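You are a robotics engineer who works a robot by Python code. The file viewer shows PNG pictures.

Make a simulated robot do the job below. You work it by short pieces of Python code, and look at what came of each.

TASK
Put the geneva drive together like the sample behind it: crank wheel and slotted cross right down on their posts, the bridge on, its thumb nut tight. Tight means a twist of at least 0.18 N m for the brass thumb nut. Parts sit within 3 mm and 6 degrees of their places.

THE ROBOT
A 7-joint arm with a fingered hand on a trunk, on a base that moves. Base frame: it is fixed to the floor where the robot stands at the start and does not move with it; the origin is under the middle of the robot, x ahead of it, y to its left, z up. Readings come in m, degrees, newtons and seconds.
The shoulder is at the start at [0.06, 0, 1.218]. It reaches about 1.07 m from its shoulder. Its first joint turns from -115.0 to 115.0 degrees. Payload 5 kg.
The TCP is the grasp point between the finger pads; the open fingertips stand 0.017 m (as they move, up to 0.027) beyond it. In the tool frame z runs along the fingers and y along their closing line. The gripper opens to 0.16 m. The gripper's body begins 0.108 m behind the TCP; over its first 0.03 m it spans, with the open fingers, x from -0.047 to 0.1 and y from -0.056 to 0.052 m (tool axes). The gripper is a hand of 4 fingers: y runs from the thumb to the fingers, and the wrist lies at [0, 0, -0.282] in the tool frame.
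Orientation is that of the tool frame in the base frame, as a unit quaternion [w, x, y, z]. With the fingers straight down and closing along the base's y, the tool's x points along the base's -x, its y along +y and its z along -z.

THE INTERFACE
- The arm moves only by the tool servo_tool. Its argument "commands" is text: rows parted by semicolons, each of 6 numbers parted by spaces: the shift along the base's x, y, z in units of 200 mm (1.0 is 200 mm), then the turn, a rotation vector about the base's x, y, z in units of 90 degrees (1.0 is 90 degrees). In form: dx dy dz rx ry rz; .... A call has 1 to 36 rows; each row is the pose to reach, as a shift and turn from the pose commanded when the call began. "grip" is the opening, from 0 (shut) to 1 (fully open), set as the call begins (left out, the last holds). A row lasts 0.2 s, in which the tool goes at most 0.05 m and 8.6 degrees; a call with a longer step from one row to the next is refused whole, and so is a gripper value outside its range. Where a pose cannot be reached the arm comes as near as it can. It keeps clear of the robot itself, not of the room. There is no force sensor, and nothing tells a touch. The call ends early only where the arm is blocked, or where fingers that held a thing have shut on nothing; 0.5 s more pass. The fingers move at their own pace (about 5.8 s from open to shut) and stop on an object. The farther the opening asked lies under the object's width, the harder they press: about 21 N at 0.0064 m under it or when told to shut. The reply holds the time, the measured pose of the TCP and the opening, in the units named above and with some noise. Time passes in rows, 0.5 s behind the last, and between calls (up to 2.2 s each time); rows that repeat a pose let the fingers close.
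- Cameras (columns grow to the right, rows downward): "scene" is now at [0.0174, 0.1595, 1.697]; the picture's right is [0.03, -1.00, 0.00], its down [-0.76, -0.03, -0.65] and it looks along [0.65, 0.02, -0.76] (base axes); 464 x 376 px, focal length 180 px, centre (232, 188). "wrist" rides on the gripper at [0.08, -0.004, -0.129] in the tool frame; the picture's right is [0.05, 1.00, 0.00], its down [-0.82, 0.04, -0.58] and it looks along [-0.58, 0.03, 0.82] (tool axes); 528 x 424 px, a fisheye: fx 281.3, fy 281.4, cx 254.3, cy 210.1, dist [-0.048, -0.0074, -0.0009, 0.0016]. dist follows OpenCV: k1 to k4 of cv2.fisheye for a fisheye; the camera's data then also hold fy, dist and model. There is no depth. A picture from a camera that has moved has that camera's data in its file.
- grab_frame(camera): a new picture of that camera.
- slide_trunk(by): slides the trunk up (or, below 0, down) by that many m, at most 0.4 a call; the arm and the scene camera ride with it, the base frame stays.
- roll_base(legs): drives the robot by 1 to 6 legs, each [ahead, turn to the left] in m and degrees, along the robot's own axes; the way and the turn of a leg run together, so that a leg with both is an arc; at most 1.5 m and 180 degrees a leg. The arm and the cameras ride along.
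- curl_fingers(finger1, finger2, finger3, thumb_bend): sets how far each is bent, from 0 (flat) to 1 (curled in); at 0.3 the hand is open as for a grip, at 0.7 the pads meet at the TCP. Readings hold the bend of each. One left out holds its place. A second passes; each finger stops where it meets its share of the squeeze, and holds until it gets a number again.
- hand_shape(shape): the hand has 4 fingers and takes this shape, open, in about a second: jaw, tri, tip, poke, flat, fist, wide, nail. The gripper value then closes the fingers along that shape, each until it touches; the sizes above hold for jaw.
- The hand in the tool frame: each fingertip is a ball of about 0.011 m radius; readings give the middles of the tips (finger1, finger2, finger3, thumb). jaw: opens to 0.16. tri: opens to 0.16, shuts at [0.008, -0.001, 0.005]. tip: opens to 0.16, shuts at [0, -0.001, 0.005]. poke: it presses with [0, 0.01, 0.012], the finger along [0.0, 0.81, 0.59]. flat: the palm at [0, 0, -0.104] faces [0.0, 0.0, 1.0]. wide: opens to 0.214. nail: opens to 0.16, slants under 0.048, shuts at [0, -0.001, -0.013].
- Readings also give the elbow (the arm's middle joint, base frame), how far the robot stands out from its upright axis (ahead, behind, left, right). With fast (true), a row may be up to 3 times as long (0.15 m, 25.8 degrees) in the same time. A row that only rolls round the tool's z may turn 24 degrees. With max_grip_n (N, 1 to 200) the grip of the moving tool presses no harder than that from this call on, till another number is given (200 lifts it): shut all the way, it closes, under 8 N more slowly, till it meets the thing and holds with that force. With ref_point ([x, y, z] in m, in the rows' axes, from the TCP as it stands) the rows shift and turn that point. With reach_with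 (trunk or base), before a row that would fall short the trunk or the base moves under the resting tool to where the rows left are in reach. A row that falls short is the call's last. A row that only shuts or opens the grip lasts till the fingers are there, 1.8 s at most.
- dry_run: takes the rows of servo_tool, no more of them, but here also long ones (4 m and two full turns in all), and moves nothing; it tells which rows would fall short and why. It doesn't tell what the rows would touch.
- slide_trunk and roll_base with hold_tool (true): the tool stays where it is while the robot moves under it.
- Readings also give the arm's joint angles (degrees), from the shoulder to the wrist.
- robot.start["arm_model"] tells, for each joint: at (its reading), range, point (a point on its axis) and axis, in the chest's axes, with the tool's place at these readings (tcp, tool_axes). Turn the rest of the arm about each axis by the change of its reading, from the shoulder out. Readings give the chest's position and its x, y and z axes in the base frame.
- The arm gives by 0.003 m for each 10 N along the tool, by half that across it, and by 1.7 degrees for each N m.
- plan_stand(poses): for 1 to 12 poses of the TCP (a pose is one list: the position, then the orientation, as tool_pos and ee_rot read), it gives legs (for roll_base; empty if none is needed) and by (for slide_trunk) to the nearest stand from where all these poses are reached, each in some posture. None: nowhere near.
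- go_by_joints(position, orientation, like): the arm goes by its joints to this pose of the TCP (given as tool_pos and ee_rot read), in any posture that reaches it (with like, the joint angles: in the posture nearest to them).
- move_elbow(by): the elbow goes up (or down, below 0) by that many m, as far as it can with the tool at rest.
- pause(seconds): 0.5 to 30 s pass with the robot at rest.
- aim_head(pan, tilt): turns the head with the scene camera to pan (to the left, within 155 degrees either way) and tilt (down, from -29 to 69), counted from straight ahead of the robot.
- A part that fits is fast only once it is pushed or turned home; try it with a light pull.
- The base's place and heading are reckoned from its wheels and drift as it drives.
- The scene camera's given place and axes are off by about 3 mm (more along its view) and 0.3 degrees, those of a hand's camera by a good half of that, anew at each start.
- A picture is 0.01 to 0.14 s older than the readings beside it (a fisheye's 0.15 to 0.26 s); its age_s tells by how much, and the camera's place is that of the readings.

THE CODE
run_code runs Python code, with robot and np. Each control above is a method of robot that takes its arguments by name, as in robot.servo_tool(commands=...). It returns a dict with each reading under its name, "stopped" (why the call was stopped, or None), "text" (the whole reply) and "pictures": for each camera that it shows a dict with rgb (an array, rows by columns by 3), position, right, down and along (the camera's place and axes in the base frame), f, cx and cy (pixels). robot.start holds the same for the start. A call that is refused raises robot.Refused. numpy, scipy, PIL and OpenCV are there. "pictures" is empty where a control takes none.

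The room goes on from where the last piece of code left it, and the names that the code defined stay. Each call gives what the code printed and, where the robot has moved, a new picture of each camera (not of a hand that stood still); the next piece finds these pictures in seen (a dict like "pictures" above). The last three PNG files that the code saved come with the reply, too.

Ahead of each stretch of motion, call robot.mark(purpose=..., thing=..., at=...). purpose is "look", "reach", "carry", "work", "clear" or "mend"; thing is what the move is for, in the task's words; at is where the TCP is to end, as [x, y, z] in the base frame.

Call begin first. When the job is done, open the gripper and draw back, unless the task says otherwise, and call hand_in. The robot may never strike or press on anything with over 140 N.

Request:
begin()

```text
The code runs in /workdir/runs/start0.
clock: 0.0
tool_pos: [0.4101, 0.3584, 1.1029]
ee_rot: [0.001, -0.001, 1.0, 0.0]
grip_width: 0.16
shape: jaw
bend: [0.3, 0.3, 0.3, 0.3]
fingertips: [[0.0295, 0.0906, 0.0061], [-0.0004, 0.0896, 0.0069], [-0.0305, 0.0893, 0.0068], [0.0004, -0.0921, 0.0041]]
joint angles: [-28.1, 18.6, 20.9, 106.8, -25.8, 65.7, -55.5]
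elbow: [0.1952, 0.0878, 1.5729]
trunk travel left (down, up): [-0.827, 0.163]
robot x, y, heading: [-0.0004, -0.0006, -0.1]
stands out: [0.474, 0.302, 0.462, 0.345]
chest position: [-0.0003, -0.0009, 1.2174]
chest axes: [[1.0, 0.0, 0.0], [0.0, 1.0, -0.0002], [0.0, 0.0002, 1.0]]
head pan, tilt: [1.9, 49.6]
at 0 s; pictures: scene, wrist
```

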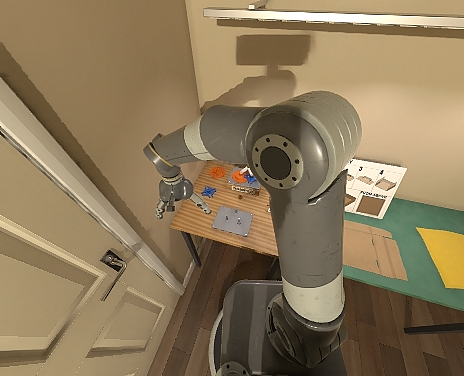

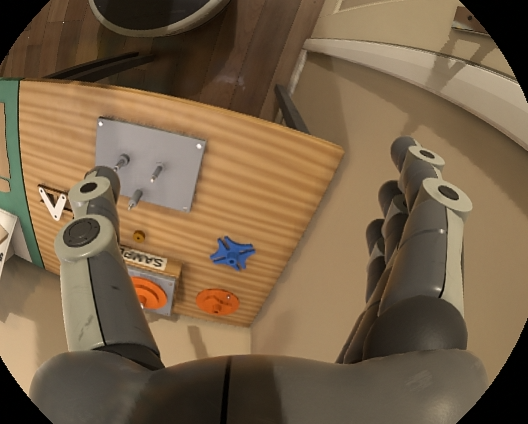

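```python
import cv2, json
from PIL import Image
s=robot.start
print({k:v for k,v in s.items() if k not in('pictures','text')})
for k,p in s['pictures'].items():
    print(k,{a:b for a,b in p.items() if a!='rgb'})
def crop(p,box,sc,name):
    im=Image.fromarray(p['rgb'] if isinstance(p,dict) else p).crop(box)
    im=im.resize((im.width*sc,im.height*sc),Image.BICUBIC); im.save(name)
crop(s['pictures']['scene'],(160,140,300,260),7,'a.png')
crop(s['pictures']['wrist'],(20,90,290,330),4,'b.png')
```

```text
{'stopped': None, 'clock': 0.0, 'tool_pos': [0.4101, 0.3584, 1.1029], 'ee_rot': [0.001, -0.001, 1.0, 0.0], 'grip_width': 0.16, 'shape': 'jaw', 'bend': [0.3, 0.3, 0.3, 0.3], 'fingertips': [[0.0295, 0.0906, 0.0061], [-0.0004, 0.0896, 0.0069], [-0.0305, 0.0893, 0.0068], [0.0004, -0.0921, 0.0041]], 'joint angles': [-28.1, 18.6, 20.9, 106.8, -25.8, 65.7, -55.5], 'elbow': [0.1952, 0.0878, 1.5729], 'trunk travel left (down, up)': [-0.827, 0.163], 'robot x, y, heading': [-0.0004, -0.0006, -0.1], 'stands out': [0.474, 0.302, 0.462, 0.345], 'chest position': [-0.0003, -0.0009, 1.2174], 'chest axes': [[1.0, 0.0, 0.0], [0.0, 1.0, -0.0002], [0.0, 0.0002, 1.0]], 'head pan, tilt': [1.9, 49.6], 'arm_model': {'at': [-28.12, 18.59, 20.9, 106.76, -25.77, 65.71, -55.46], 'range': [[-112.0, 112.0], [-18.0, 155.0], [-147.0, 147.0], [2.0, 147.0], [-164.0, 164.0], [-164.0, 164.0], [-172.0, 172.0]], 'point': [[0.06, -0.0002, -0.0999], [0.06, -0.0002, 0.0001], [0.0926, 0.0172, 0.1101], [0.193, 0.0868, 0.355], [0.2742, 0.1836, 0.3173], [0.4094, 0.3594, 0.168], [0.4094, 0.3594, 0.098]], 'axis': [[0.0, 0.0002, -1.0], [-0.4714, 0.8819, 0.0001], [0.2812, 0.1501, 0.9478], [-0.7386, 0.6645, 0.1138], [0.5057, 0.6577, -0.5583], [-0.4909, 0.7136, -0.4998], [0.0, 0.0005, -1.0]], 'slides': [False, False, False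, False, False, False, False], 'tcp': [0.4094, 0.3595, -0.1137], 'tool_axes': [[-1.0, 0.0001, 0.0], [0.0001, 1.0, 0.0005], [0.0, 0.0005, -1.0]]}}
scene {'position': array([0.0174, 0.1595, 1.697 ]), 'right': array([ 3.370e-02, -9.994e-01,  2.000e-04]), 'down': array([-0.761 , -0.0258, -0.6482]), 'along': array([ 0.6479,  0.0217, -0.7614]), 'f': 179.9, 'cx': 232.0, 'cy': 188.0, 'age_s': 0.025}
wrist {'position': array([0.329 , 0.3562, 1.2329]), 'right': array([-5.250e-02,  9.987e-01,  5.000e-04]), 'down': array([0.8151, 0.0425, 0.5777]), 'along': array([ 0.5769,  0.0308, -0.8162]), 'f': 281.3, 'cx': 254.3, 'cy': 210.1, 'fy': 281.4, 'dist': array([-0.048 , -0.0074, -0.0009,  0.0016]), 'model': 'fisheye', 'age_s': 0.216}
at 0 s; pictures: a.png, b.png
```

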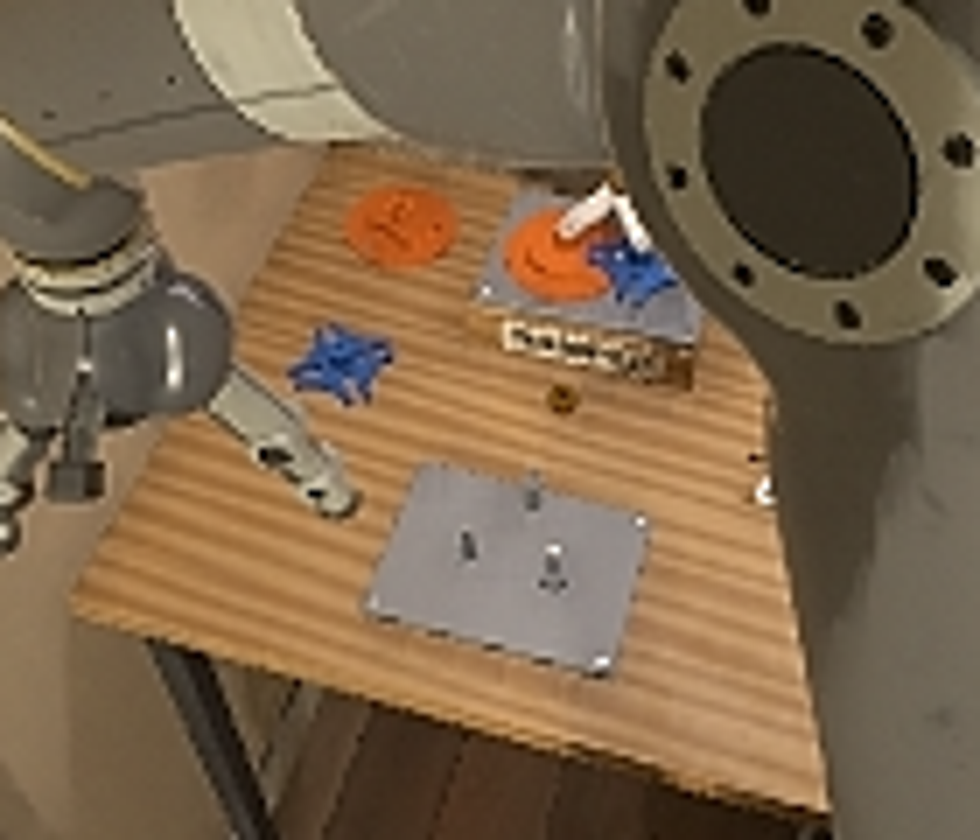

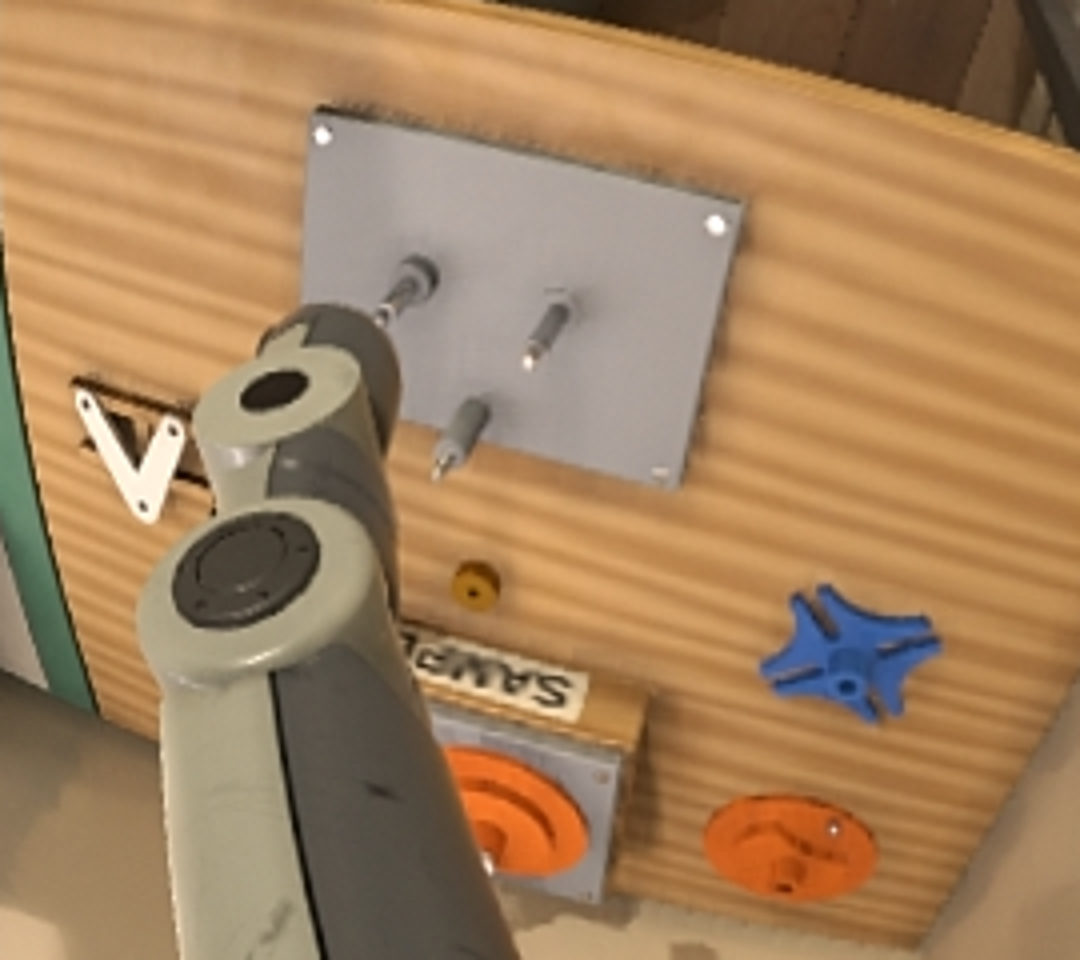

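```python
from scipy.spatial.transform import Rotation as Rot
from scipy.optimize import least_squares
np.set_printoptions(precision=4,suppress=True,linewidth=150)
def camR(p):
    M=np.array([p['right'],p['down'],p['along']],float).T
    U,_,Vt=np.linalg.svd(M); return U@Vt
def proj(p,P):
    P=np.atleast_2d(np.array(P,float)); c=(P-p['position'])@camR(p)
    if p.get('model')=='fisheye':
        r=np.hypot(c[:,0],c[:,1])+1e-12; th=np.arctan2(r,c[:,2]); k=p['dist']
        td=th*(1+k[0]*th**2+k[1]*th**4+k[2]*th**6+k[3]*th**8)
        return np.c_[p['cx']+p['f']*td*c[:,0]/r,p['cy']+p['fy']*td*c[:,1]/r]
    return np.c_[p['cx']+p['f']*c[:,0]/c[:,2],p['cy']+p['f']*c[:,1]/c[:,2]]
def ray(p,uv):
    u,v=uv
    if p.get('model')=='fisheye':
        x=(u-p['cx'])/p['f']; y=(v-p['cy'])/p['fy']; td=np.hypot(x,y)+1e-12; th=td; k=p['dist']
        for i in range(30): th=td/(1+k[0]*th**2+k[1]*th**4+k[2]*th**6+k[3]*th**8)
        d=np.array([np.sin(th)*x/td,np.sin(th)*y/td,np.cos(th)])
    else:
        d=np.array([(u-p['cx'])/p['f'],(v-p['cy'])/p['f'],1]); d/=np.linalg.norm(d)
    return camR(p)@d
def onz(p,uv,z):
    d=ray(p,uv); o=np.array(p['position']); return o+d*(z-o[2])/d[2]
def tri(obs):
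    A=np.zeros((3,3));b=np.zeros(3)
    for p,uv in obs:
        d=ray(p,uv);M=np.eye(3)-np.outer(d,d);A+=M;b+=M@p['position']
    X=np.linalg.solve(A,b)
    return X,[np.round(proj(p,X)[0]-uv,2) for p,uv in obs]
S0=s['pictures']['scene'];W0=s['pictures']['wrist']
def A(x,y): return (160+x/7-.5,140+y/7-.5)
def B(x,y): return (20+x/4-.5,90+y/4-.5)
for n,a,b in [('nut',(562,398),(476,588)),('cross',(342,365),(850,660)),('wheel',(402,228),(792,848)),('scrNL',(375,603),(716,223)),('scrNR',(602,663),(322,133)),('cornerFL',(424,463),(680,488)),('tablecorner',(72,595),(4*(343.5-20),4*(150.5-90))),('sampscr',(486,291),(602,776))]:
    print(n,*tri([(S0,A(*a)),(W0,B(*b))]))
```

```text
nut [0.6996 0.1345 0.8194] [array([-0.03, -0.19]), array([-0.08, -0.55])]
cross [0.7239 0.3316 0.8284] [array([-0.13, -0.28]), array([-0.39, -0.89])]
wheel [0.9087 0.2943 0.8164] [array([-0.01, -0.02]), array([-0.03, -0.04])]
scrNL [0.4959 0.2774 0.8188] [array([ 0.24, -0.6 ]), array([ 0.8, -2. ])]
scrNR [0.4506 0.1019 0.8194] [array([ 0.16, -0.52]), array([ 0.53, -1.56])]
cornerFL [0.6317 0.2513 0.8138] [array([-0.02, -0.42]), array([-0.06, -1.33])]
tablecorner [0.4967 0.5173 0.809 ] [array([ 0.41, -0.01]), array([1.23, 0.02])]
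sampscr [0.7754 0.2047 0.8741] [array([-0.11, -0.24]), array([-0.32, -0.72])]
at 0 s; pictures: none, as the robot has not moved
```

```python
def quat(R):
    q=Rot.from_matrix(R).as_quat(); return [q[3],q[0],q[1],q[2]]
def Rq(q): return Rot.from_quat([q[1],q[2],q[3],q[0]]).as_matrix()
R0=np.diag([-1.,1,-1])
def Rz(a): return Rot.from_euler('z',a,degrees=True).as_matrix()
def Ry(a): return Rot.from_euler('y',a,degrees=True).as_matrix()
def Rx(a): return Rot.from_euler('x',a,degrees=True).as_matrix()
def Rt(yaw): return Rz(yaw)@R0
for n,b,z in [('postC',(418,280),.82),('postW',(558,305),.82),('pillar',(475,408),.82),('br1',(85,403),.83),('br2',(174,430),.83),('br3',(143,507),.83),('edge1',(400,5),.81),('edge2',(1080,155),.81)]:
    print(n,onz(W0,B(*b),z))
for uv in [(170,225),(277,255),(345,275),(463,310)]: print(onz(S0,uv,.81))
for uv in [(235,281),(280,281),(222,310),(210,350)]: print(onz(S0,uv,.3))
P=[[.909,.294,.84],[.724,.332,.83],[.54,.2,.85],[.52,.14,.85],[.7,.135,.82],[.6,-.05,.83],[.54,.17,.95]]
r=robot.plan_stand(poses=[p+quat(Rt(0)) for p in P]); print(r['text'])
r=robot.plan_stand(poses=[p+quat(Rt(0)) for p in P[1:]]); print(r['text'])
print(robot.dry_run(commands="%f %f %f 0 0 0"%tuple((np.array(P[0])-s['tool_pos'])/.2))['text'])
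crop(S0,(0,0,464,376),3,'a.png')
```

```text
postC [0.5247 0.1389 0.82  ]
postW [0.537  0.2051 0.82  ]
pillar [0.5902 0.1567 0.82  ]
br1 [ 0.5852 -0.0941  0.83  ]
br2 [ 0.6012 -0.0276  0.83  ]
br3 [ 0.6541 -0.0753  0.83  ]
edge1 [0.4024 0.1412 0.81  ]
edge2 [0.467  0.4193 0.81  ]
[0.493  0.5172 0.81  ]
[ 0.3472 -0.0509  0.81  ]
[ 0.2658 -0.351   0.81  ]
[ 0.1467 -0.7854  0.81  ]
[0.3423 0.1489 0.3   ]
[ 0.3531 -0.1696  0.3   ]
[0.1685 0.229  0.3   ]
[-0.0257  0.2848  0.3   ]
legs: [[0.0, 45.0], [0.2121, 0.0], [0.0, -45.0]]
by: 0.0
legs: [[0.0, 63.4], [0.1677, 0.0], [0.0, -63.4]]
by: 0.0
would fall short: row 1 (row 1: the arm is stretched; short by 0.146 m and 0.0 degrees; no clear posture reaches the last pose from here; it does with the base 0.2 m ahead and 0.0 to the left; with reach_with the robot looks for a place from which the rows are in reach)
fingertips at the last pose, as now bent (base frame): [[0.878, 0.385, 0.834], [0.908, 0.385, 0.834], [0.938, 0.385, 0.834], [0.908, 0.203, 0.837]]
at 0 s; pictures: scene, wrist, a.png
```

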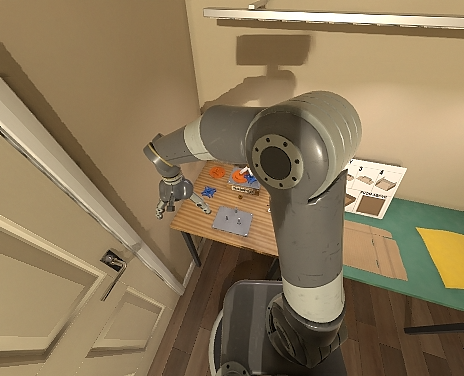

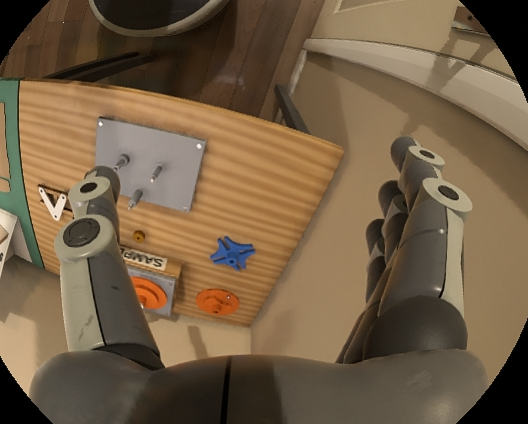

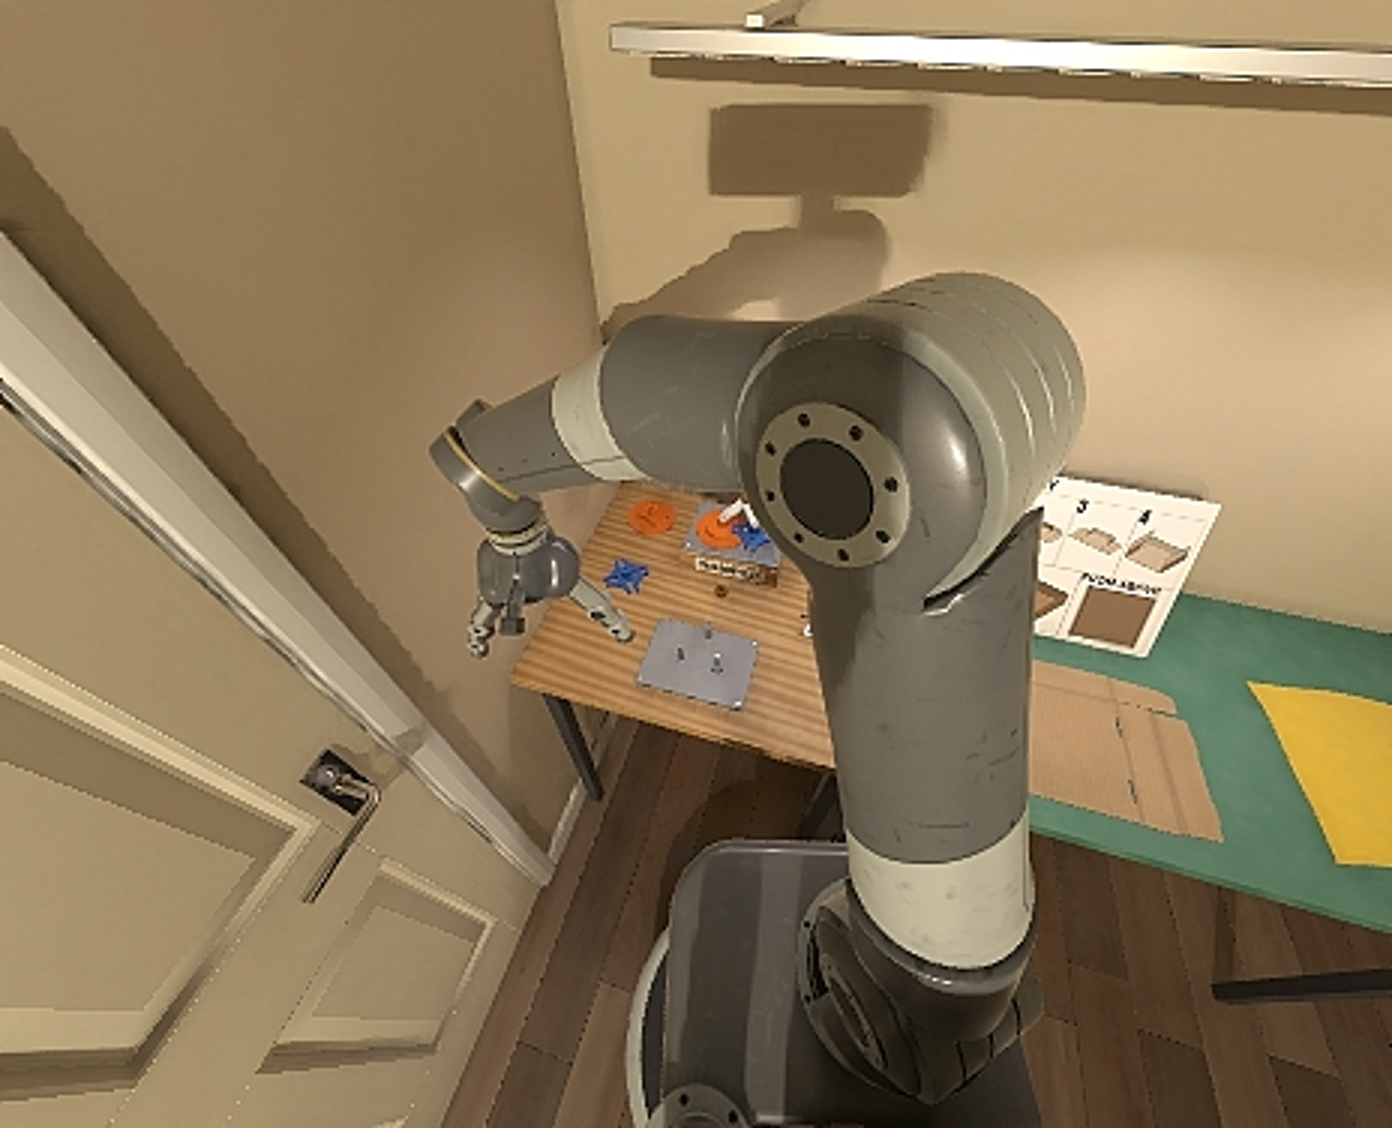

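```python
print('wall',onz(S0,(545/3,885/3),0),onz(S0,(585/3,795/3),0),onz(W0,(305,52),0),onz(W0,(277,120),0))
print('legL',onz(S0,(595/3,797/3),0),onz(W0,(280,86),0))
print('legR',onz(W0,(145,57),0),onz(S0,(808/3,838/3),0))
print('leg3',onz(S0,(1217/3,990/3),0))
for uv in [(90,0),(100,22),(130,34),(160,37),(200,27),(230,0)]: print('base',onz(W0,uv,.15),onz(W0,uv,.3))
for uv in [(712,843),(840,843),(672,890),(665,1100)]: print('chest',[onz(S0,(uv[0]/3,uv[1]/3),z) for z in(.85,.95,1.05)])
print('back',onz(W0,(250,326),.81),onz(S0,(1180/3,590/3),.81))
crop(W0,(0,0,360,200),4,'a.png')
```

```text
wall [0.2923 0.5826 0.    ] [0.5323 0.5127 0.    ] [0.3638 0.5754 0.    ] [0.6955 0.4792 0.    ]
legL [0.5275 0.4815 0.    ] [0.5334 0.4797 0.    ]
legR [ 0.3904 -0.1282  0.    ] [ 0.4353 -0.1499  0.    ]
leg3 [ 0.1237 -1.125   0.    ]
base [ 0.0606 -0.342   0.15  ] [ 0.0978 -0.2453  0.3   ]
base [ 0.1865 -0.2825  0.15  ] [ 0.2063 -0.1941  0.3   ]
base [ 0.2726 -0.1358  0.15  ] [ 0.2804 -0.0677  0.3   ]
base [ 0.3044 -0.0053  0.15  ] [0.3078 0.0448 0.3   ]
base [0.2751 0.1525 0.15  ] [0.2826 0.1807 0.3   ]
base [0.1626 0.2594 0.15  ] [0.1856 0.2728 0.3   ]
chest [array([0.2147, 0.1431, 0.85  ]), array([0.1914, 0.145 , 0.95  ]), array([0.1681, 0.147 , 1.05  ])]
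chest [array([ 0.2209, -0.04  ,  0.85  ]), array([ 0.1969, -0.0165,  0.95  ]), array([0.1729, 0.0071, 1.05  ])]
chest [array([0.1546, 0.1966, 0.85  ]), array([0.1384, 0.1923, 0.95  ]), array([0.1222, 0.1879, 1.05  ])]
chest [array([-0.0488,  0.1917,  0.85  ]), array([-0.041 ,  0.1879,  0.95  ]), array([-0.0332,  0.1841,  1.05  ])]
back [1.0351 0.3812 0.81  ] [ 0.7354 -0.8208  0.81  ]
at 0 s; pictures: a.png
```

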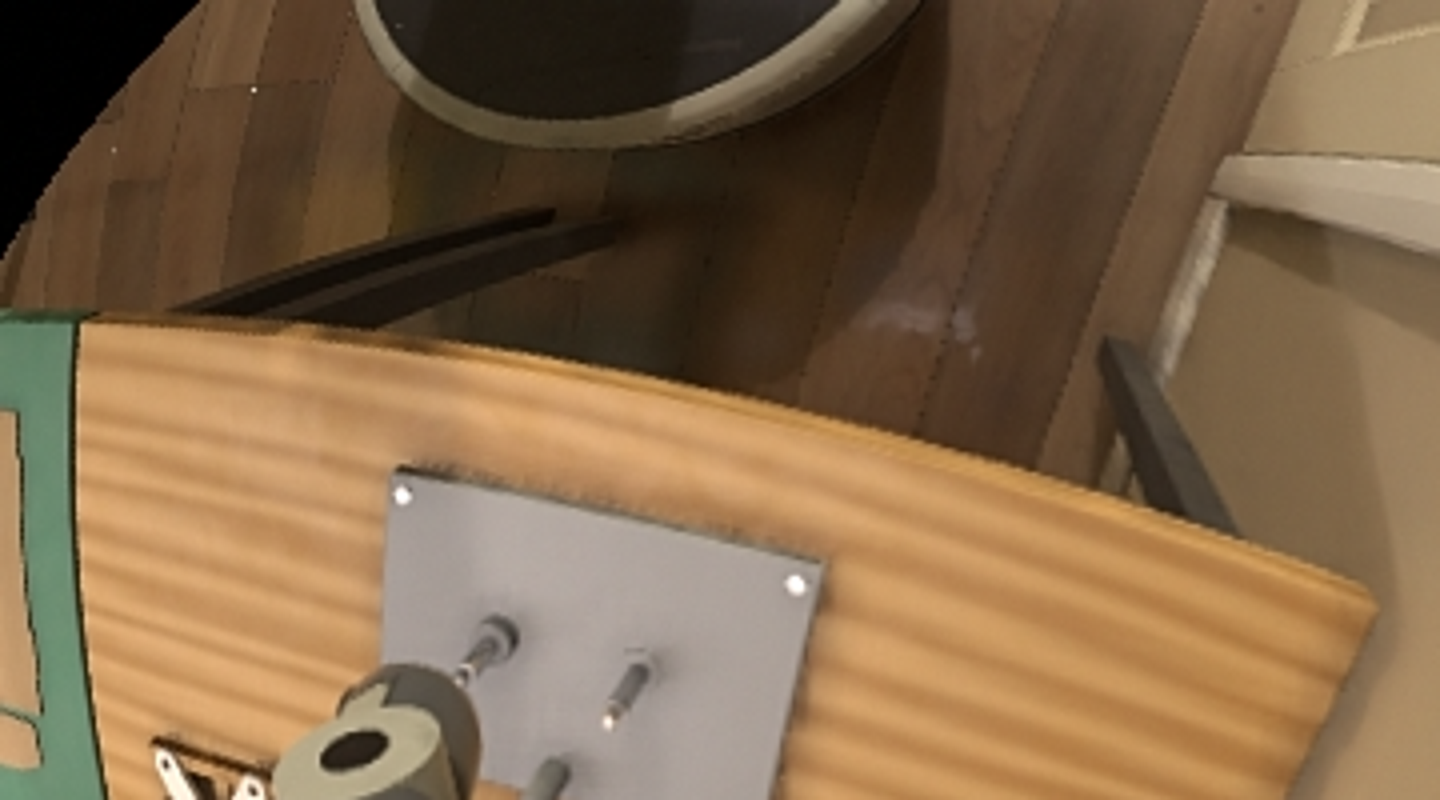

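```python
crop(S0,(195,260,365,376),7,'a.png')
for z in (.75,.8,.85,.9):
    print(z,[onz(S0,(uv[0]/3-.5,uv[1]/3-.5),z)[:2] for uv in [(840,841),(720,840),(700,852),(675,885),(668,930),(663,1100),(1027,1045),(1038,1125)]])
```

```text
0.75 [array([ 0.25  , -0.0619]), array([0.245 , 0.1308]), array([0.2265, 0.1624]), array([0.1795, 0.1993]), array([0.1217, 0.206 ]), array([-0.0554,  0.2   ]), array([ 0.012 , -0.2735]), array([-0.0617, -0.2604])]
0.8 [array([ 0.2377, -0.0502]), array([0.233 , 0.1323]), array([0.2154, 0.1622]), array([0.1709, 0.1972]), array([0.1162, 0.2036]), array([-0.0516,  0.1979]), array([ 0.0123, -0.2506]), array([-0.0576, -0.2383])]
0.85 [array([ 0.2255, -0.0385]), array([0.221 , 0.1338]), array([0.2044, 0.1621]), array([0.1623, 0.1951]), array([0.1107, 0.2011]), array([-0.0477,  0.1957]), array([ 0.0126, -0.2278]), array([-0.0534, -0.2161])]
0.9 [array([ 0.2132, -0.0268]), array([0.2089, 0.1353]), array([0.1933, 0.1619]), array([0.1538, 0.193 ]), array([0.1052, 0.1986]), array([-0.0439,  0.1936]), array([ 0.0128, -0.2049]), array([-0.0492, -0.1939])]
at 0 s; pictures: a.png
```

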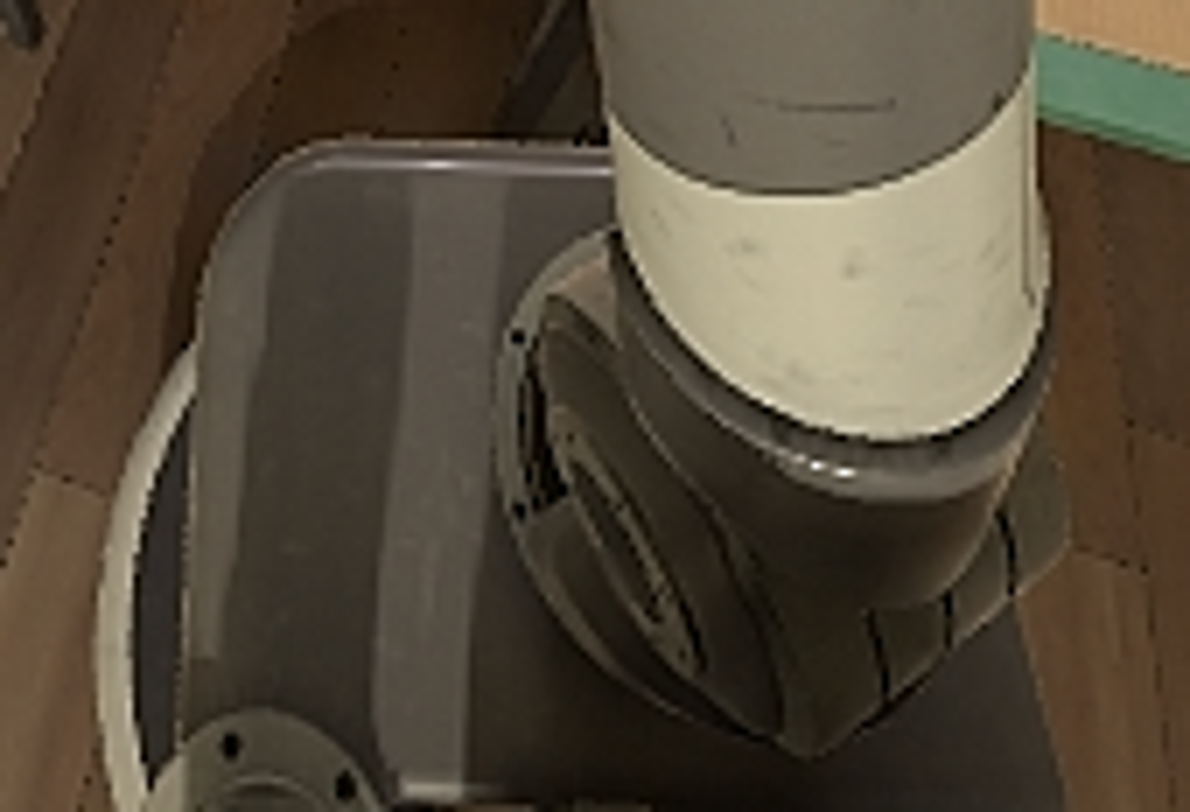

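```python
robot.mark(purpose='look',thing='room beside the base',at=s['tool_pos'])
r=robot.aim_head(pan=-110,tilt=69); print(r['text'])
p=robot.grab_frame(camera='scene')['pictures']['scene']; S1=p
crop(p,(0,0,464,376),2,'a.png')
```

```text
clock: 2.3
tool_pos: [0.4101, 0.3584, 1.1029]
ee_rot: [0.001, -0.001, 1.0, 0.0]
grip_width: 0.16
shape: jaw
bend: [0.3, 0.3, 0.3, 0.3]
fingertips: [[0.0295, 0.0906, 0.0061], [-0.0004, 0.0896, 0.0069], [-0.0305, 0.0893, 0.0068], [0.0004, -0.0921, 0.0041]]
joint angles: [-28.1, 18.6, 20.9, 106.8, -25.8, 65.7, -55.5]
elbow: [0.1952, 0.0878, 1.5729]
trunk travel left (down, up): [-0.827, 0.163]
robot x, y, heading: [-0.0004, -0.0006, -0.1]
stands out: [0.474, 0.302, 0.462, 0.345]
chest position: [-0.0002, -0.0009, 1.2174]
chest axes: [[1.0, 0.0, 0.0], [0.0, 1.0, -0.0002], [0.0, 0.0002, 1.0]]
head pan, tilt: [-110.0, 68.7]
at 2 s; pictures: scene, wrist, a.png
```

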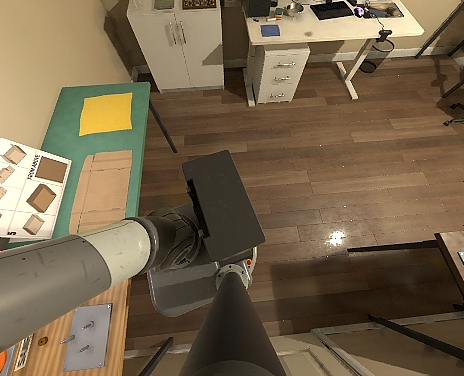

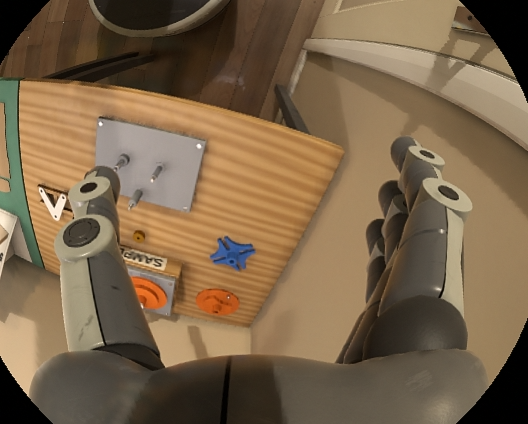

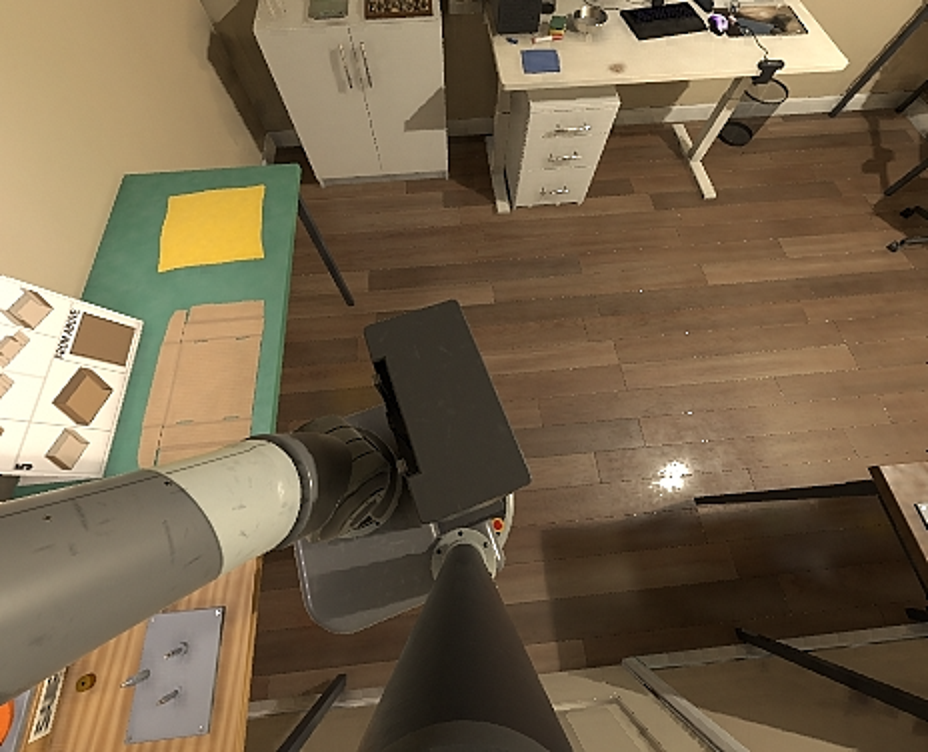

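```python
print({k:v for k,v in S1.items() if k!='rgb'})
for z in (.9,1.1,1.2,1.3,1.4):
    print(z,[onz(S1,(uv[0]/2-.5,uv[1]/2-.5),z)[:2] for uv in [(363,328),(455,299),(531,484),(422,523)]])
for uv in [(625,660),(740,640),(900,625),(380,688)]: print(onz(S1,(uv[0]/2,uv[1]/2),0))
crop(S1,(130,130,290,330),5,'a.png')
crop(S1,(0,280,140,376),8,'b.png')
```

```text
{'position': array([-0.079 ,  0.1043,  1.6745]), 'right': array([-0.9399,  0.3416,  0.    ]), 'down': array([ 0.3183,  0.8758, -0.3628]), 'along': array([-0.1239, -0.341 , -0.9319]), 'f': 179.9, 'cx': 232.0, 'cy': 188.0, 'age_s': 0.024}
0.9 [array([ 0.008 , -0.3846]), array([-0.2304, -0.3862]), array([-0.2292,  0.091 ]), array([0.0054, 0.0853])]
1.1 [array([-0.0144, -0.2584]), array([-0.1913, -0.2595]), array([-0.1904,  0.0944]), array([-0.0164,  0.0902])]
1.2 [array([-0.0257, -0.1953]), array([-0.1718, -0.1962]), array([-0.171 ,  0.0961]), array([-0.0273,  0.0927])]
1.3 [array([-0.0369, -0.1321]), array([-0.1522, -0.1329]), array([-0.1516,  0.0979]), array([-0.0382,  0.0951])]
1.4 [array([-0.0481, -0.069 ]), array([-0.1327, -0.0695]), array([-0.1322,  0.0996]), array([-0.0491,  0.0976])]
[-0.482   0.7959  0.    ]
[-0.9334  0.8921  0.    ]
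[-1.5547  1.0655  0.    ]
[0.4201 0.5594 0.    ]
at 2 s; pictures: a.png, b.png
```

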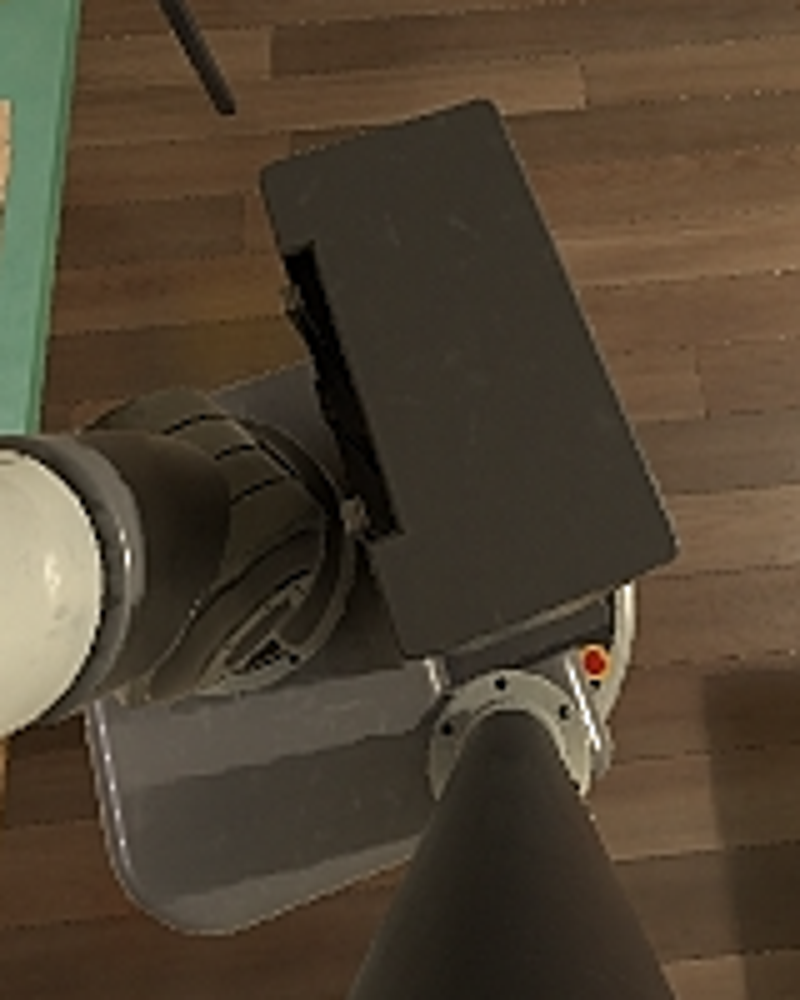

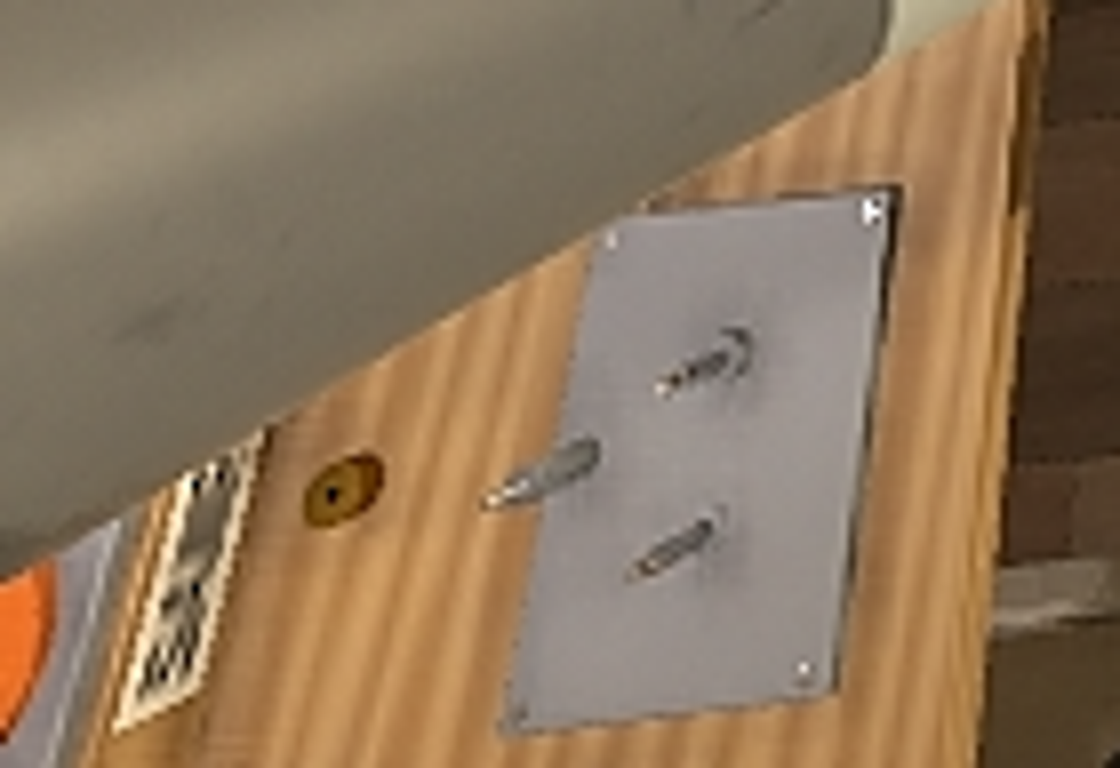

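```python
robot.mark(purpose='reach',thing='crank wheel',at=[0.909,0.294,0.85])
r=robot.roll_base(legs=[[0,62],[0.2,0],[0.06,-77]],hold_tool=True); print(r['text'])
if not r['stopped']:
    r=robot.aim_head(pan=0,tilt=52)
last=r
```

```text
clock: 26.9
tool_pos: [0.4064, 0.3689, 1.1048]
ee_rot: [-0.001, -0.006, 1.0, -0.001]
grip_width: 0.16
shape: jaw
bend: [0.3, 0.3, 0.3, 0.3]
fingertips: [[0.0305, 0.0898, 0.0055], [0.0008, 0.0898, 0.0067], [-0.0304, 0.0906, 0.0063], [0.0004, -0.0921, 0.0041]]
joint angles: [-22.9, -16.5, 30.1, 143.1, -5.8, 60.6, -76.4]
elbow: [0.1251, 0.1927, 1.6]
trunk travel left (down, up): [-0.827, 0.163]
robot x, y, heading: [0.1469, 0.2023, -14.8]
stands out: [0.302, 0.302, 0.345, 0.345]
chest position: [0.1445, 0.2, 1.2176]
chest axes: [[0.9662, -0.2579, 0.0001], [0.2579, 0.9662, -0.0001], [-0.0001, 0.0002, 1.0]]
head pan, tilt: [-110.0, 68.7]
at 29 s; pictures: scene, wrist
```

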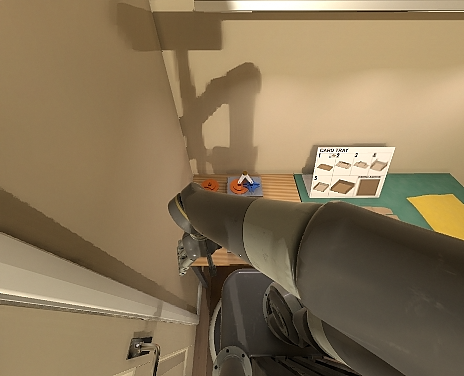

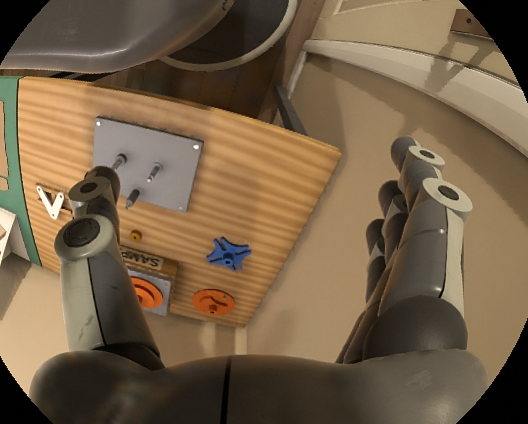

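```python
from scipy.spatial.transform import Slerp
import pickle
class St: pass
C=St(); C.p=np.array(last['tool_pos']); C.R=Rq(last['ee_rot'])
PICS={}
def show(r):
    R=Rq(r['ee_rot']); e=Rot.from_matrix(R@C.R.T).as_rotvec(degrees=True)
    print('t',r['clock'],'stop',r['stopped'],'pos',r['tool_pos'],'err mm',np.round((np.array(r['tool_pos'])-C.p)*1e3,1),'rot err',np.round(e,2),'w',r['grip_width'],'\n  q',r['joint angles'],'elbow',r['elbow'],'trunk',r['trunk travel left (down, up)'],'\n  tips',r['fingertips'],r['bend'])
def plan(wps,v=0.04,w=7.5,ease=True,blend=True):
    Ps=[C.p]+[np.array(a,float) for a,_ in wps]; Rs=[C.R]
    for _,b in wps: Rs.append(Rs[-1] if b is None else b)
    L=[max(np.linalg.norm(Ps[i+1]-Ps[i])/v,np.degrees(Rot.from_matrix(Rs[i+1]@Rs[i].T).magnitude())/w,1e-3) for i in range(len(wps))]
    T=np.r_[0,np.cumsum(L)]; tot=T[-1]
    n=int(np.ceil(tot-1e-6)); n=max(n,1)
    sp=np.ones(n)
    if ease and n>=2: sp=np.r_[.5,np.ones(n-1),.5]
    ts=np.minimum(np.cumsum(sp)/sp.sum()*tot,tot)
    sl=Slerp(T,Rot.from_matrix(np.array(Rs))); Ps=np.array(Ps)
    return [(np.array([np.interp(t,T,Ps[:,k]) for k in range(3)]),sl(t).as_matrix()) for t in ts]
def rows(poses):
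    return '; '.join(' '.join('%.6f'%x for x in np.r_[(p-C.p)/.2,Rot.from_matrix(R@C.R.T).as_rotvec(degrees=True)/90]) for p,R in poses)
def send(poses,quiet=False,**kw):
    global last
    r=robot.servo_tool(commands=rows(poses),**kw); last=r
    C.p,C.R=poses[-1][0].copy(),poses[-1][1].copy()
    if not quiet or r['stopped']: show(r)
    if r['stopped']: print(r['text'])
    return r
def go(wps,v=0.04,w=7.5,**kw): return send(plan(wps,v,w),**kw)
def dry(wps,v=0.04,w=7.5): print(robot.dry_run(commands=rows(plan(wps,v,w)))['text'])
def snap(name,n=4,cam='wrist'):
    rs=[robot.grab_frame(camera=cam) for i in range(n)]
    ps=[x['pictures'][cam] for x in rs]
    p=dict(ps[-1]); p['rgb']=np.clip(np.mean([q['rgb'].astype(float) for q in ps],0)+.5,0,255).astype(np.uint8)
    for k in('position','right','down','along'): p[k]=np.mean([q[k] for q in ps],0)
    p['sd']=np.std([q['position'] for q in ps],0)
    p['read']={k:v for k,v in rs[-1].items() if k not in('pictures',)}
    p['cp']=C.p.copy(); p['cR']=C.R.copy(); p['last']={k:v for k,v in last.items() if k!='pictures'}
    PICS[name]=p; return p
p=snap('w1'); print(p['read'],p['sd'])
robot.mark(purpose='reach',thing='crank wheel',at=[0.909,0.294,0.85])
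go([([0.535,0.205,0.95],Rt(-15))])
p=snap('w2'); crop(p,(0,0,528,424),2,'a.png')
```

```text
{'stopped': None, 'text': 'taken', 'taken': ''} [0. 0. 0.]
t 31.2 stop None pos [0.5351, 0.2039, 0.9486] err mm [ 0.1 -1.1 -1.4] rot err [ 0.24  0.08 -0.06] w 0.16 
  q [-5.8, 16.6, 12.9, 141.2, -15.6, 26.5, -70.2] elbow [0.3488, 0.1687, 1.5747] trunk [-0.827, 0.163] 
  tips [[0.0305, 0.0898, 0.0055], [0.0008, 0.0898, 0.0067], [-0.0304, 0.0906, 0.0063], [0.0004, -0.0921, 0.0041]] [0.3, 0.3, 0.3, 0.3]
at 31 s; pictures: scene, wrist, a.png
```

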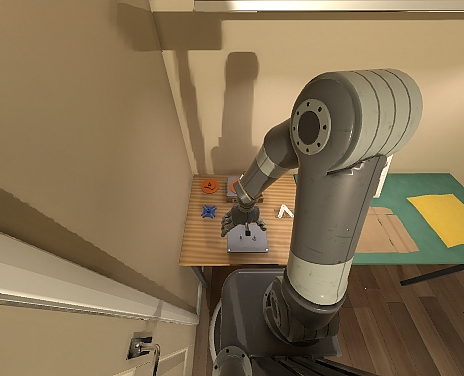

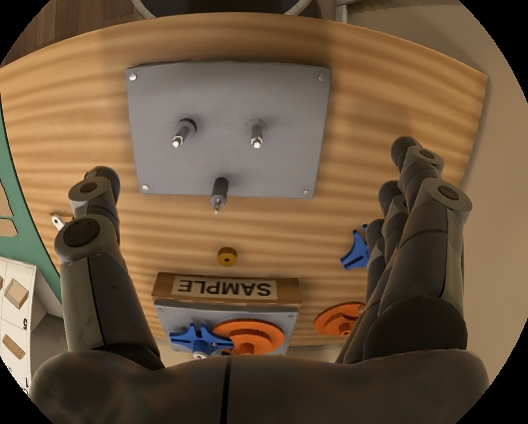

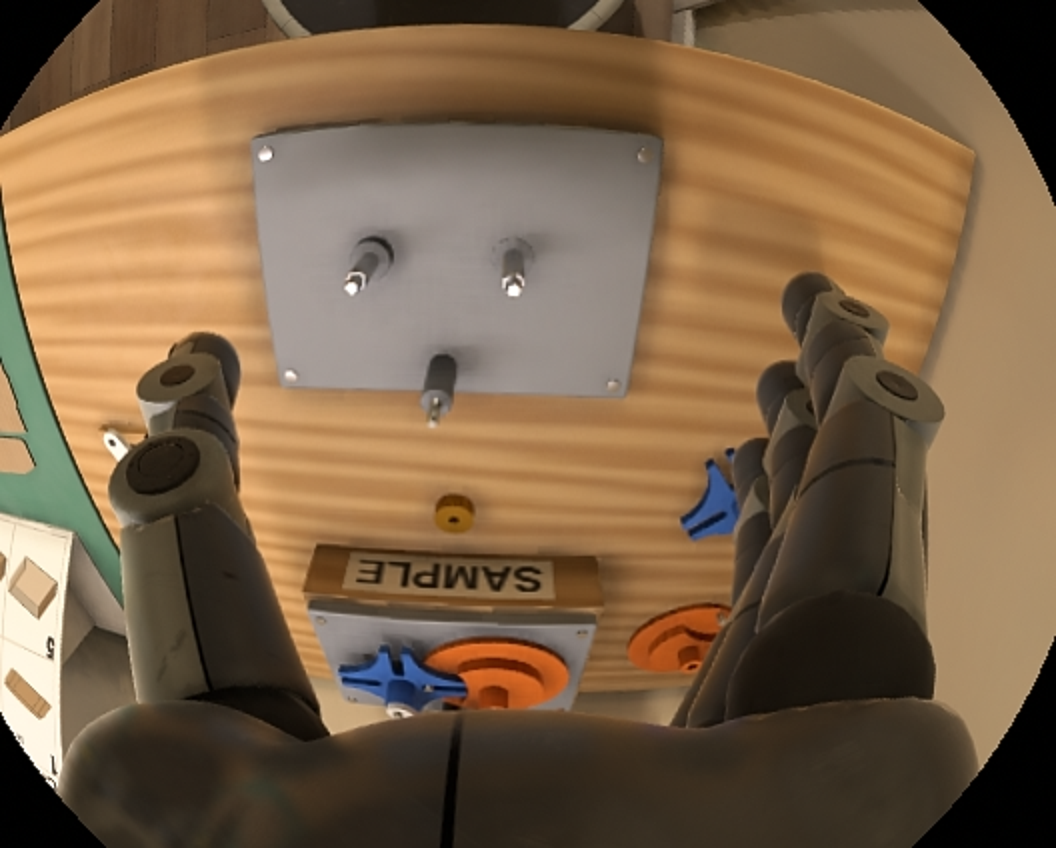

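```python
crop(PICS['w2'],(150,100,290,225),8,'b.png')
go([([0.62,0.205,0.985],None),([0.77,0.205,1.0],Rt(-10))])
p=snap('w3'); crop(p,(0,0,528,424),2,'a.png')
```

```text
t 33.2 stop None pos [0.7695, 0.2042, 0.998] err mm [-0.5 -0.8 -2. ] rot err [-0.23  0.02 -0.33] w 0.16 
  q [-6.9, 35.0, 13.3, 97.9, -25.5, 56.5, -84.7] elbow [0.4535, 0.1583, 1.5162] trunk [-0.827, 0.163] 
  tips [[0.0305, 0.0898, 0.0055], [0.0008, 0.0898, 0.0067], [-0.0304, 0.0906, 0.0063], [0.0004, -0.0921, 0.0041]] [0.3, 0.3, 0.3, 0.3]
at 33 s; pictures: scene, wrist, b.png, a.png
```

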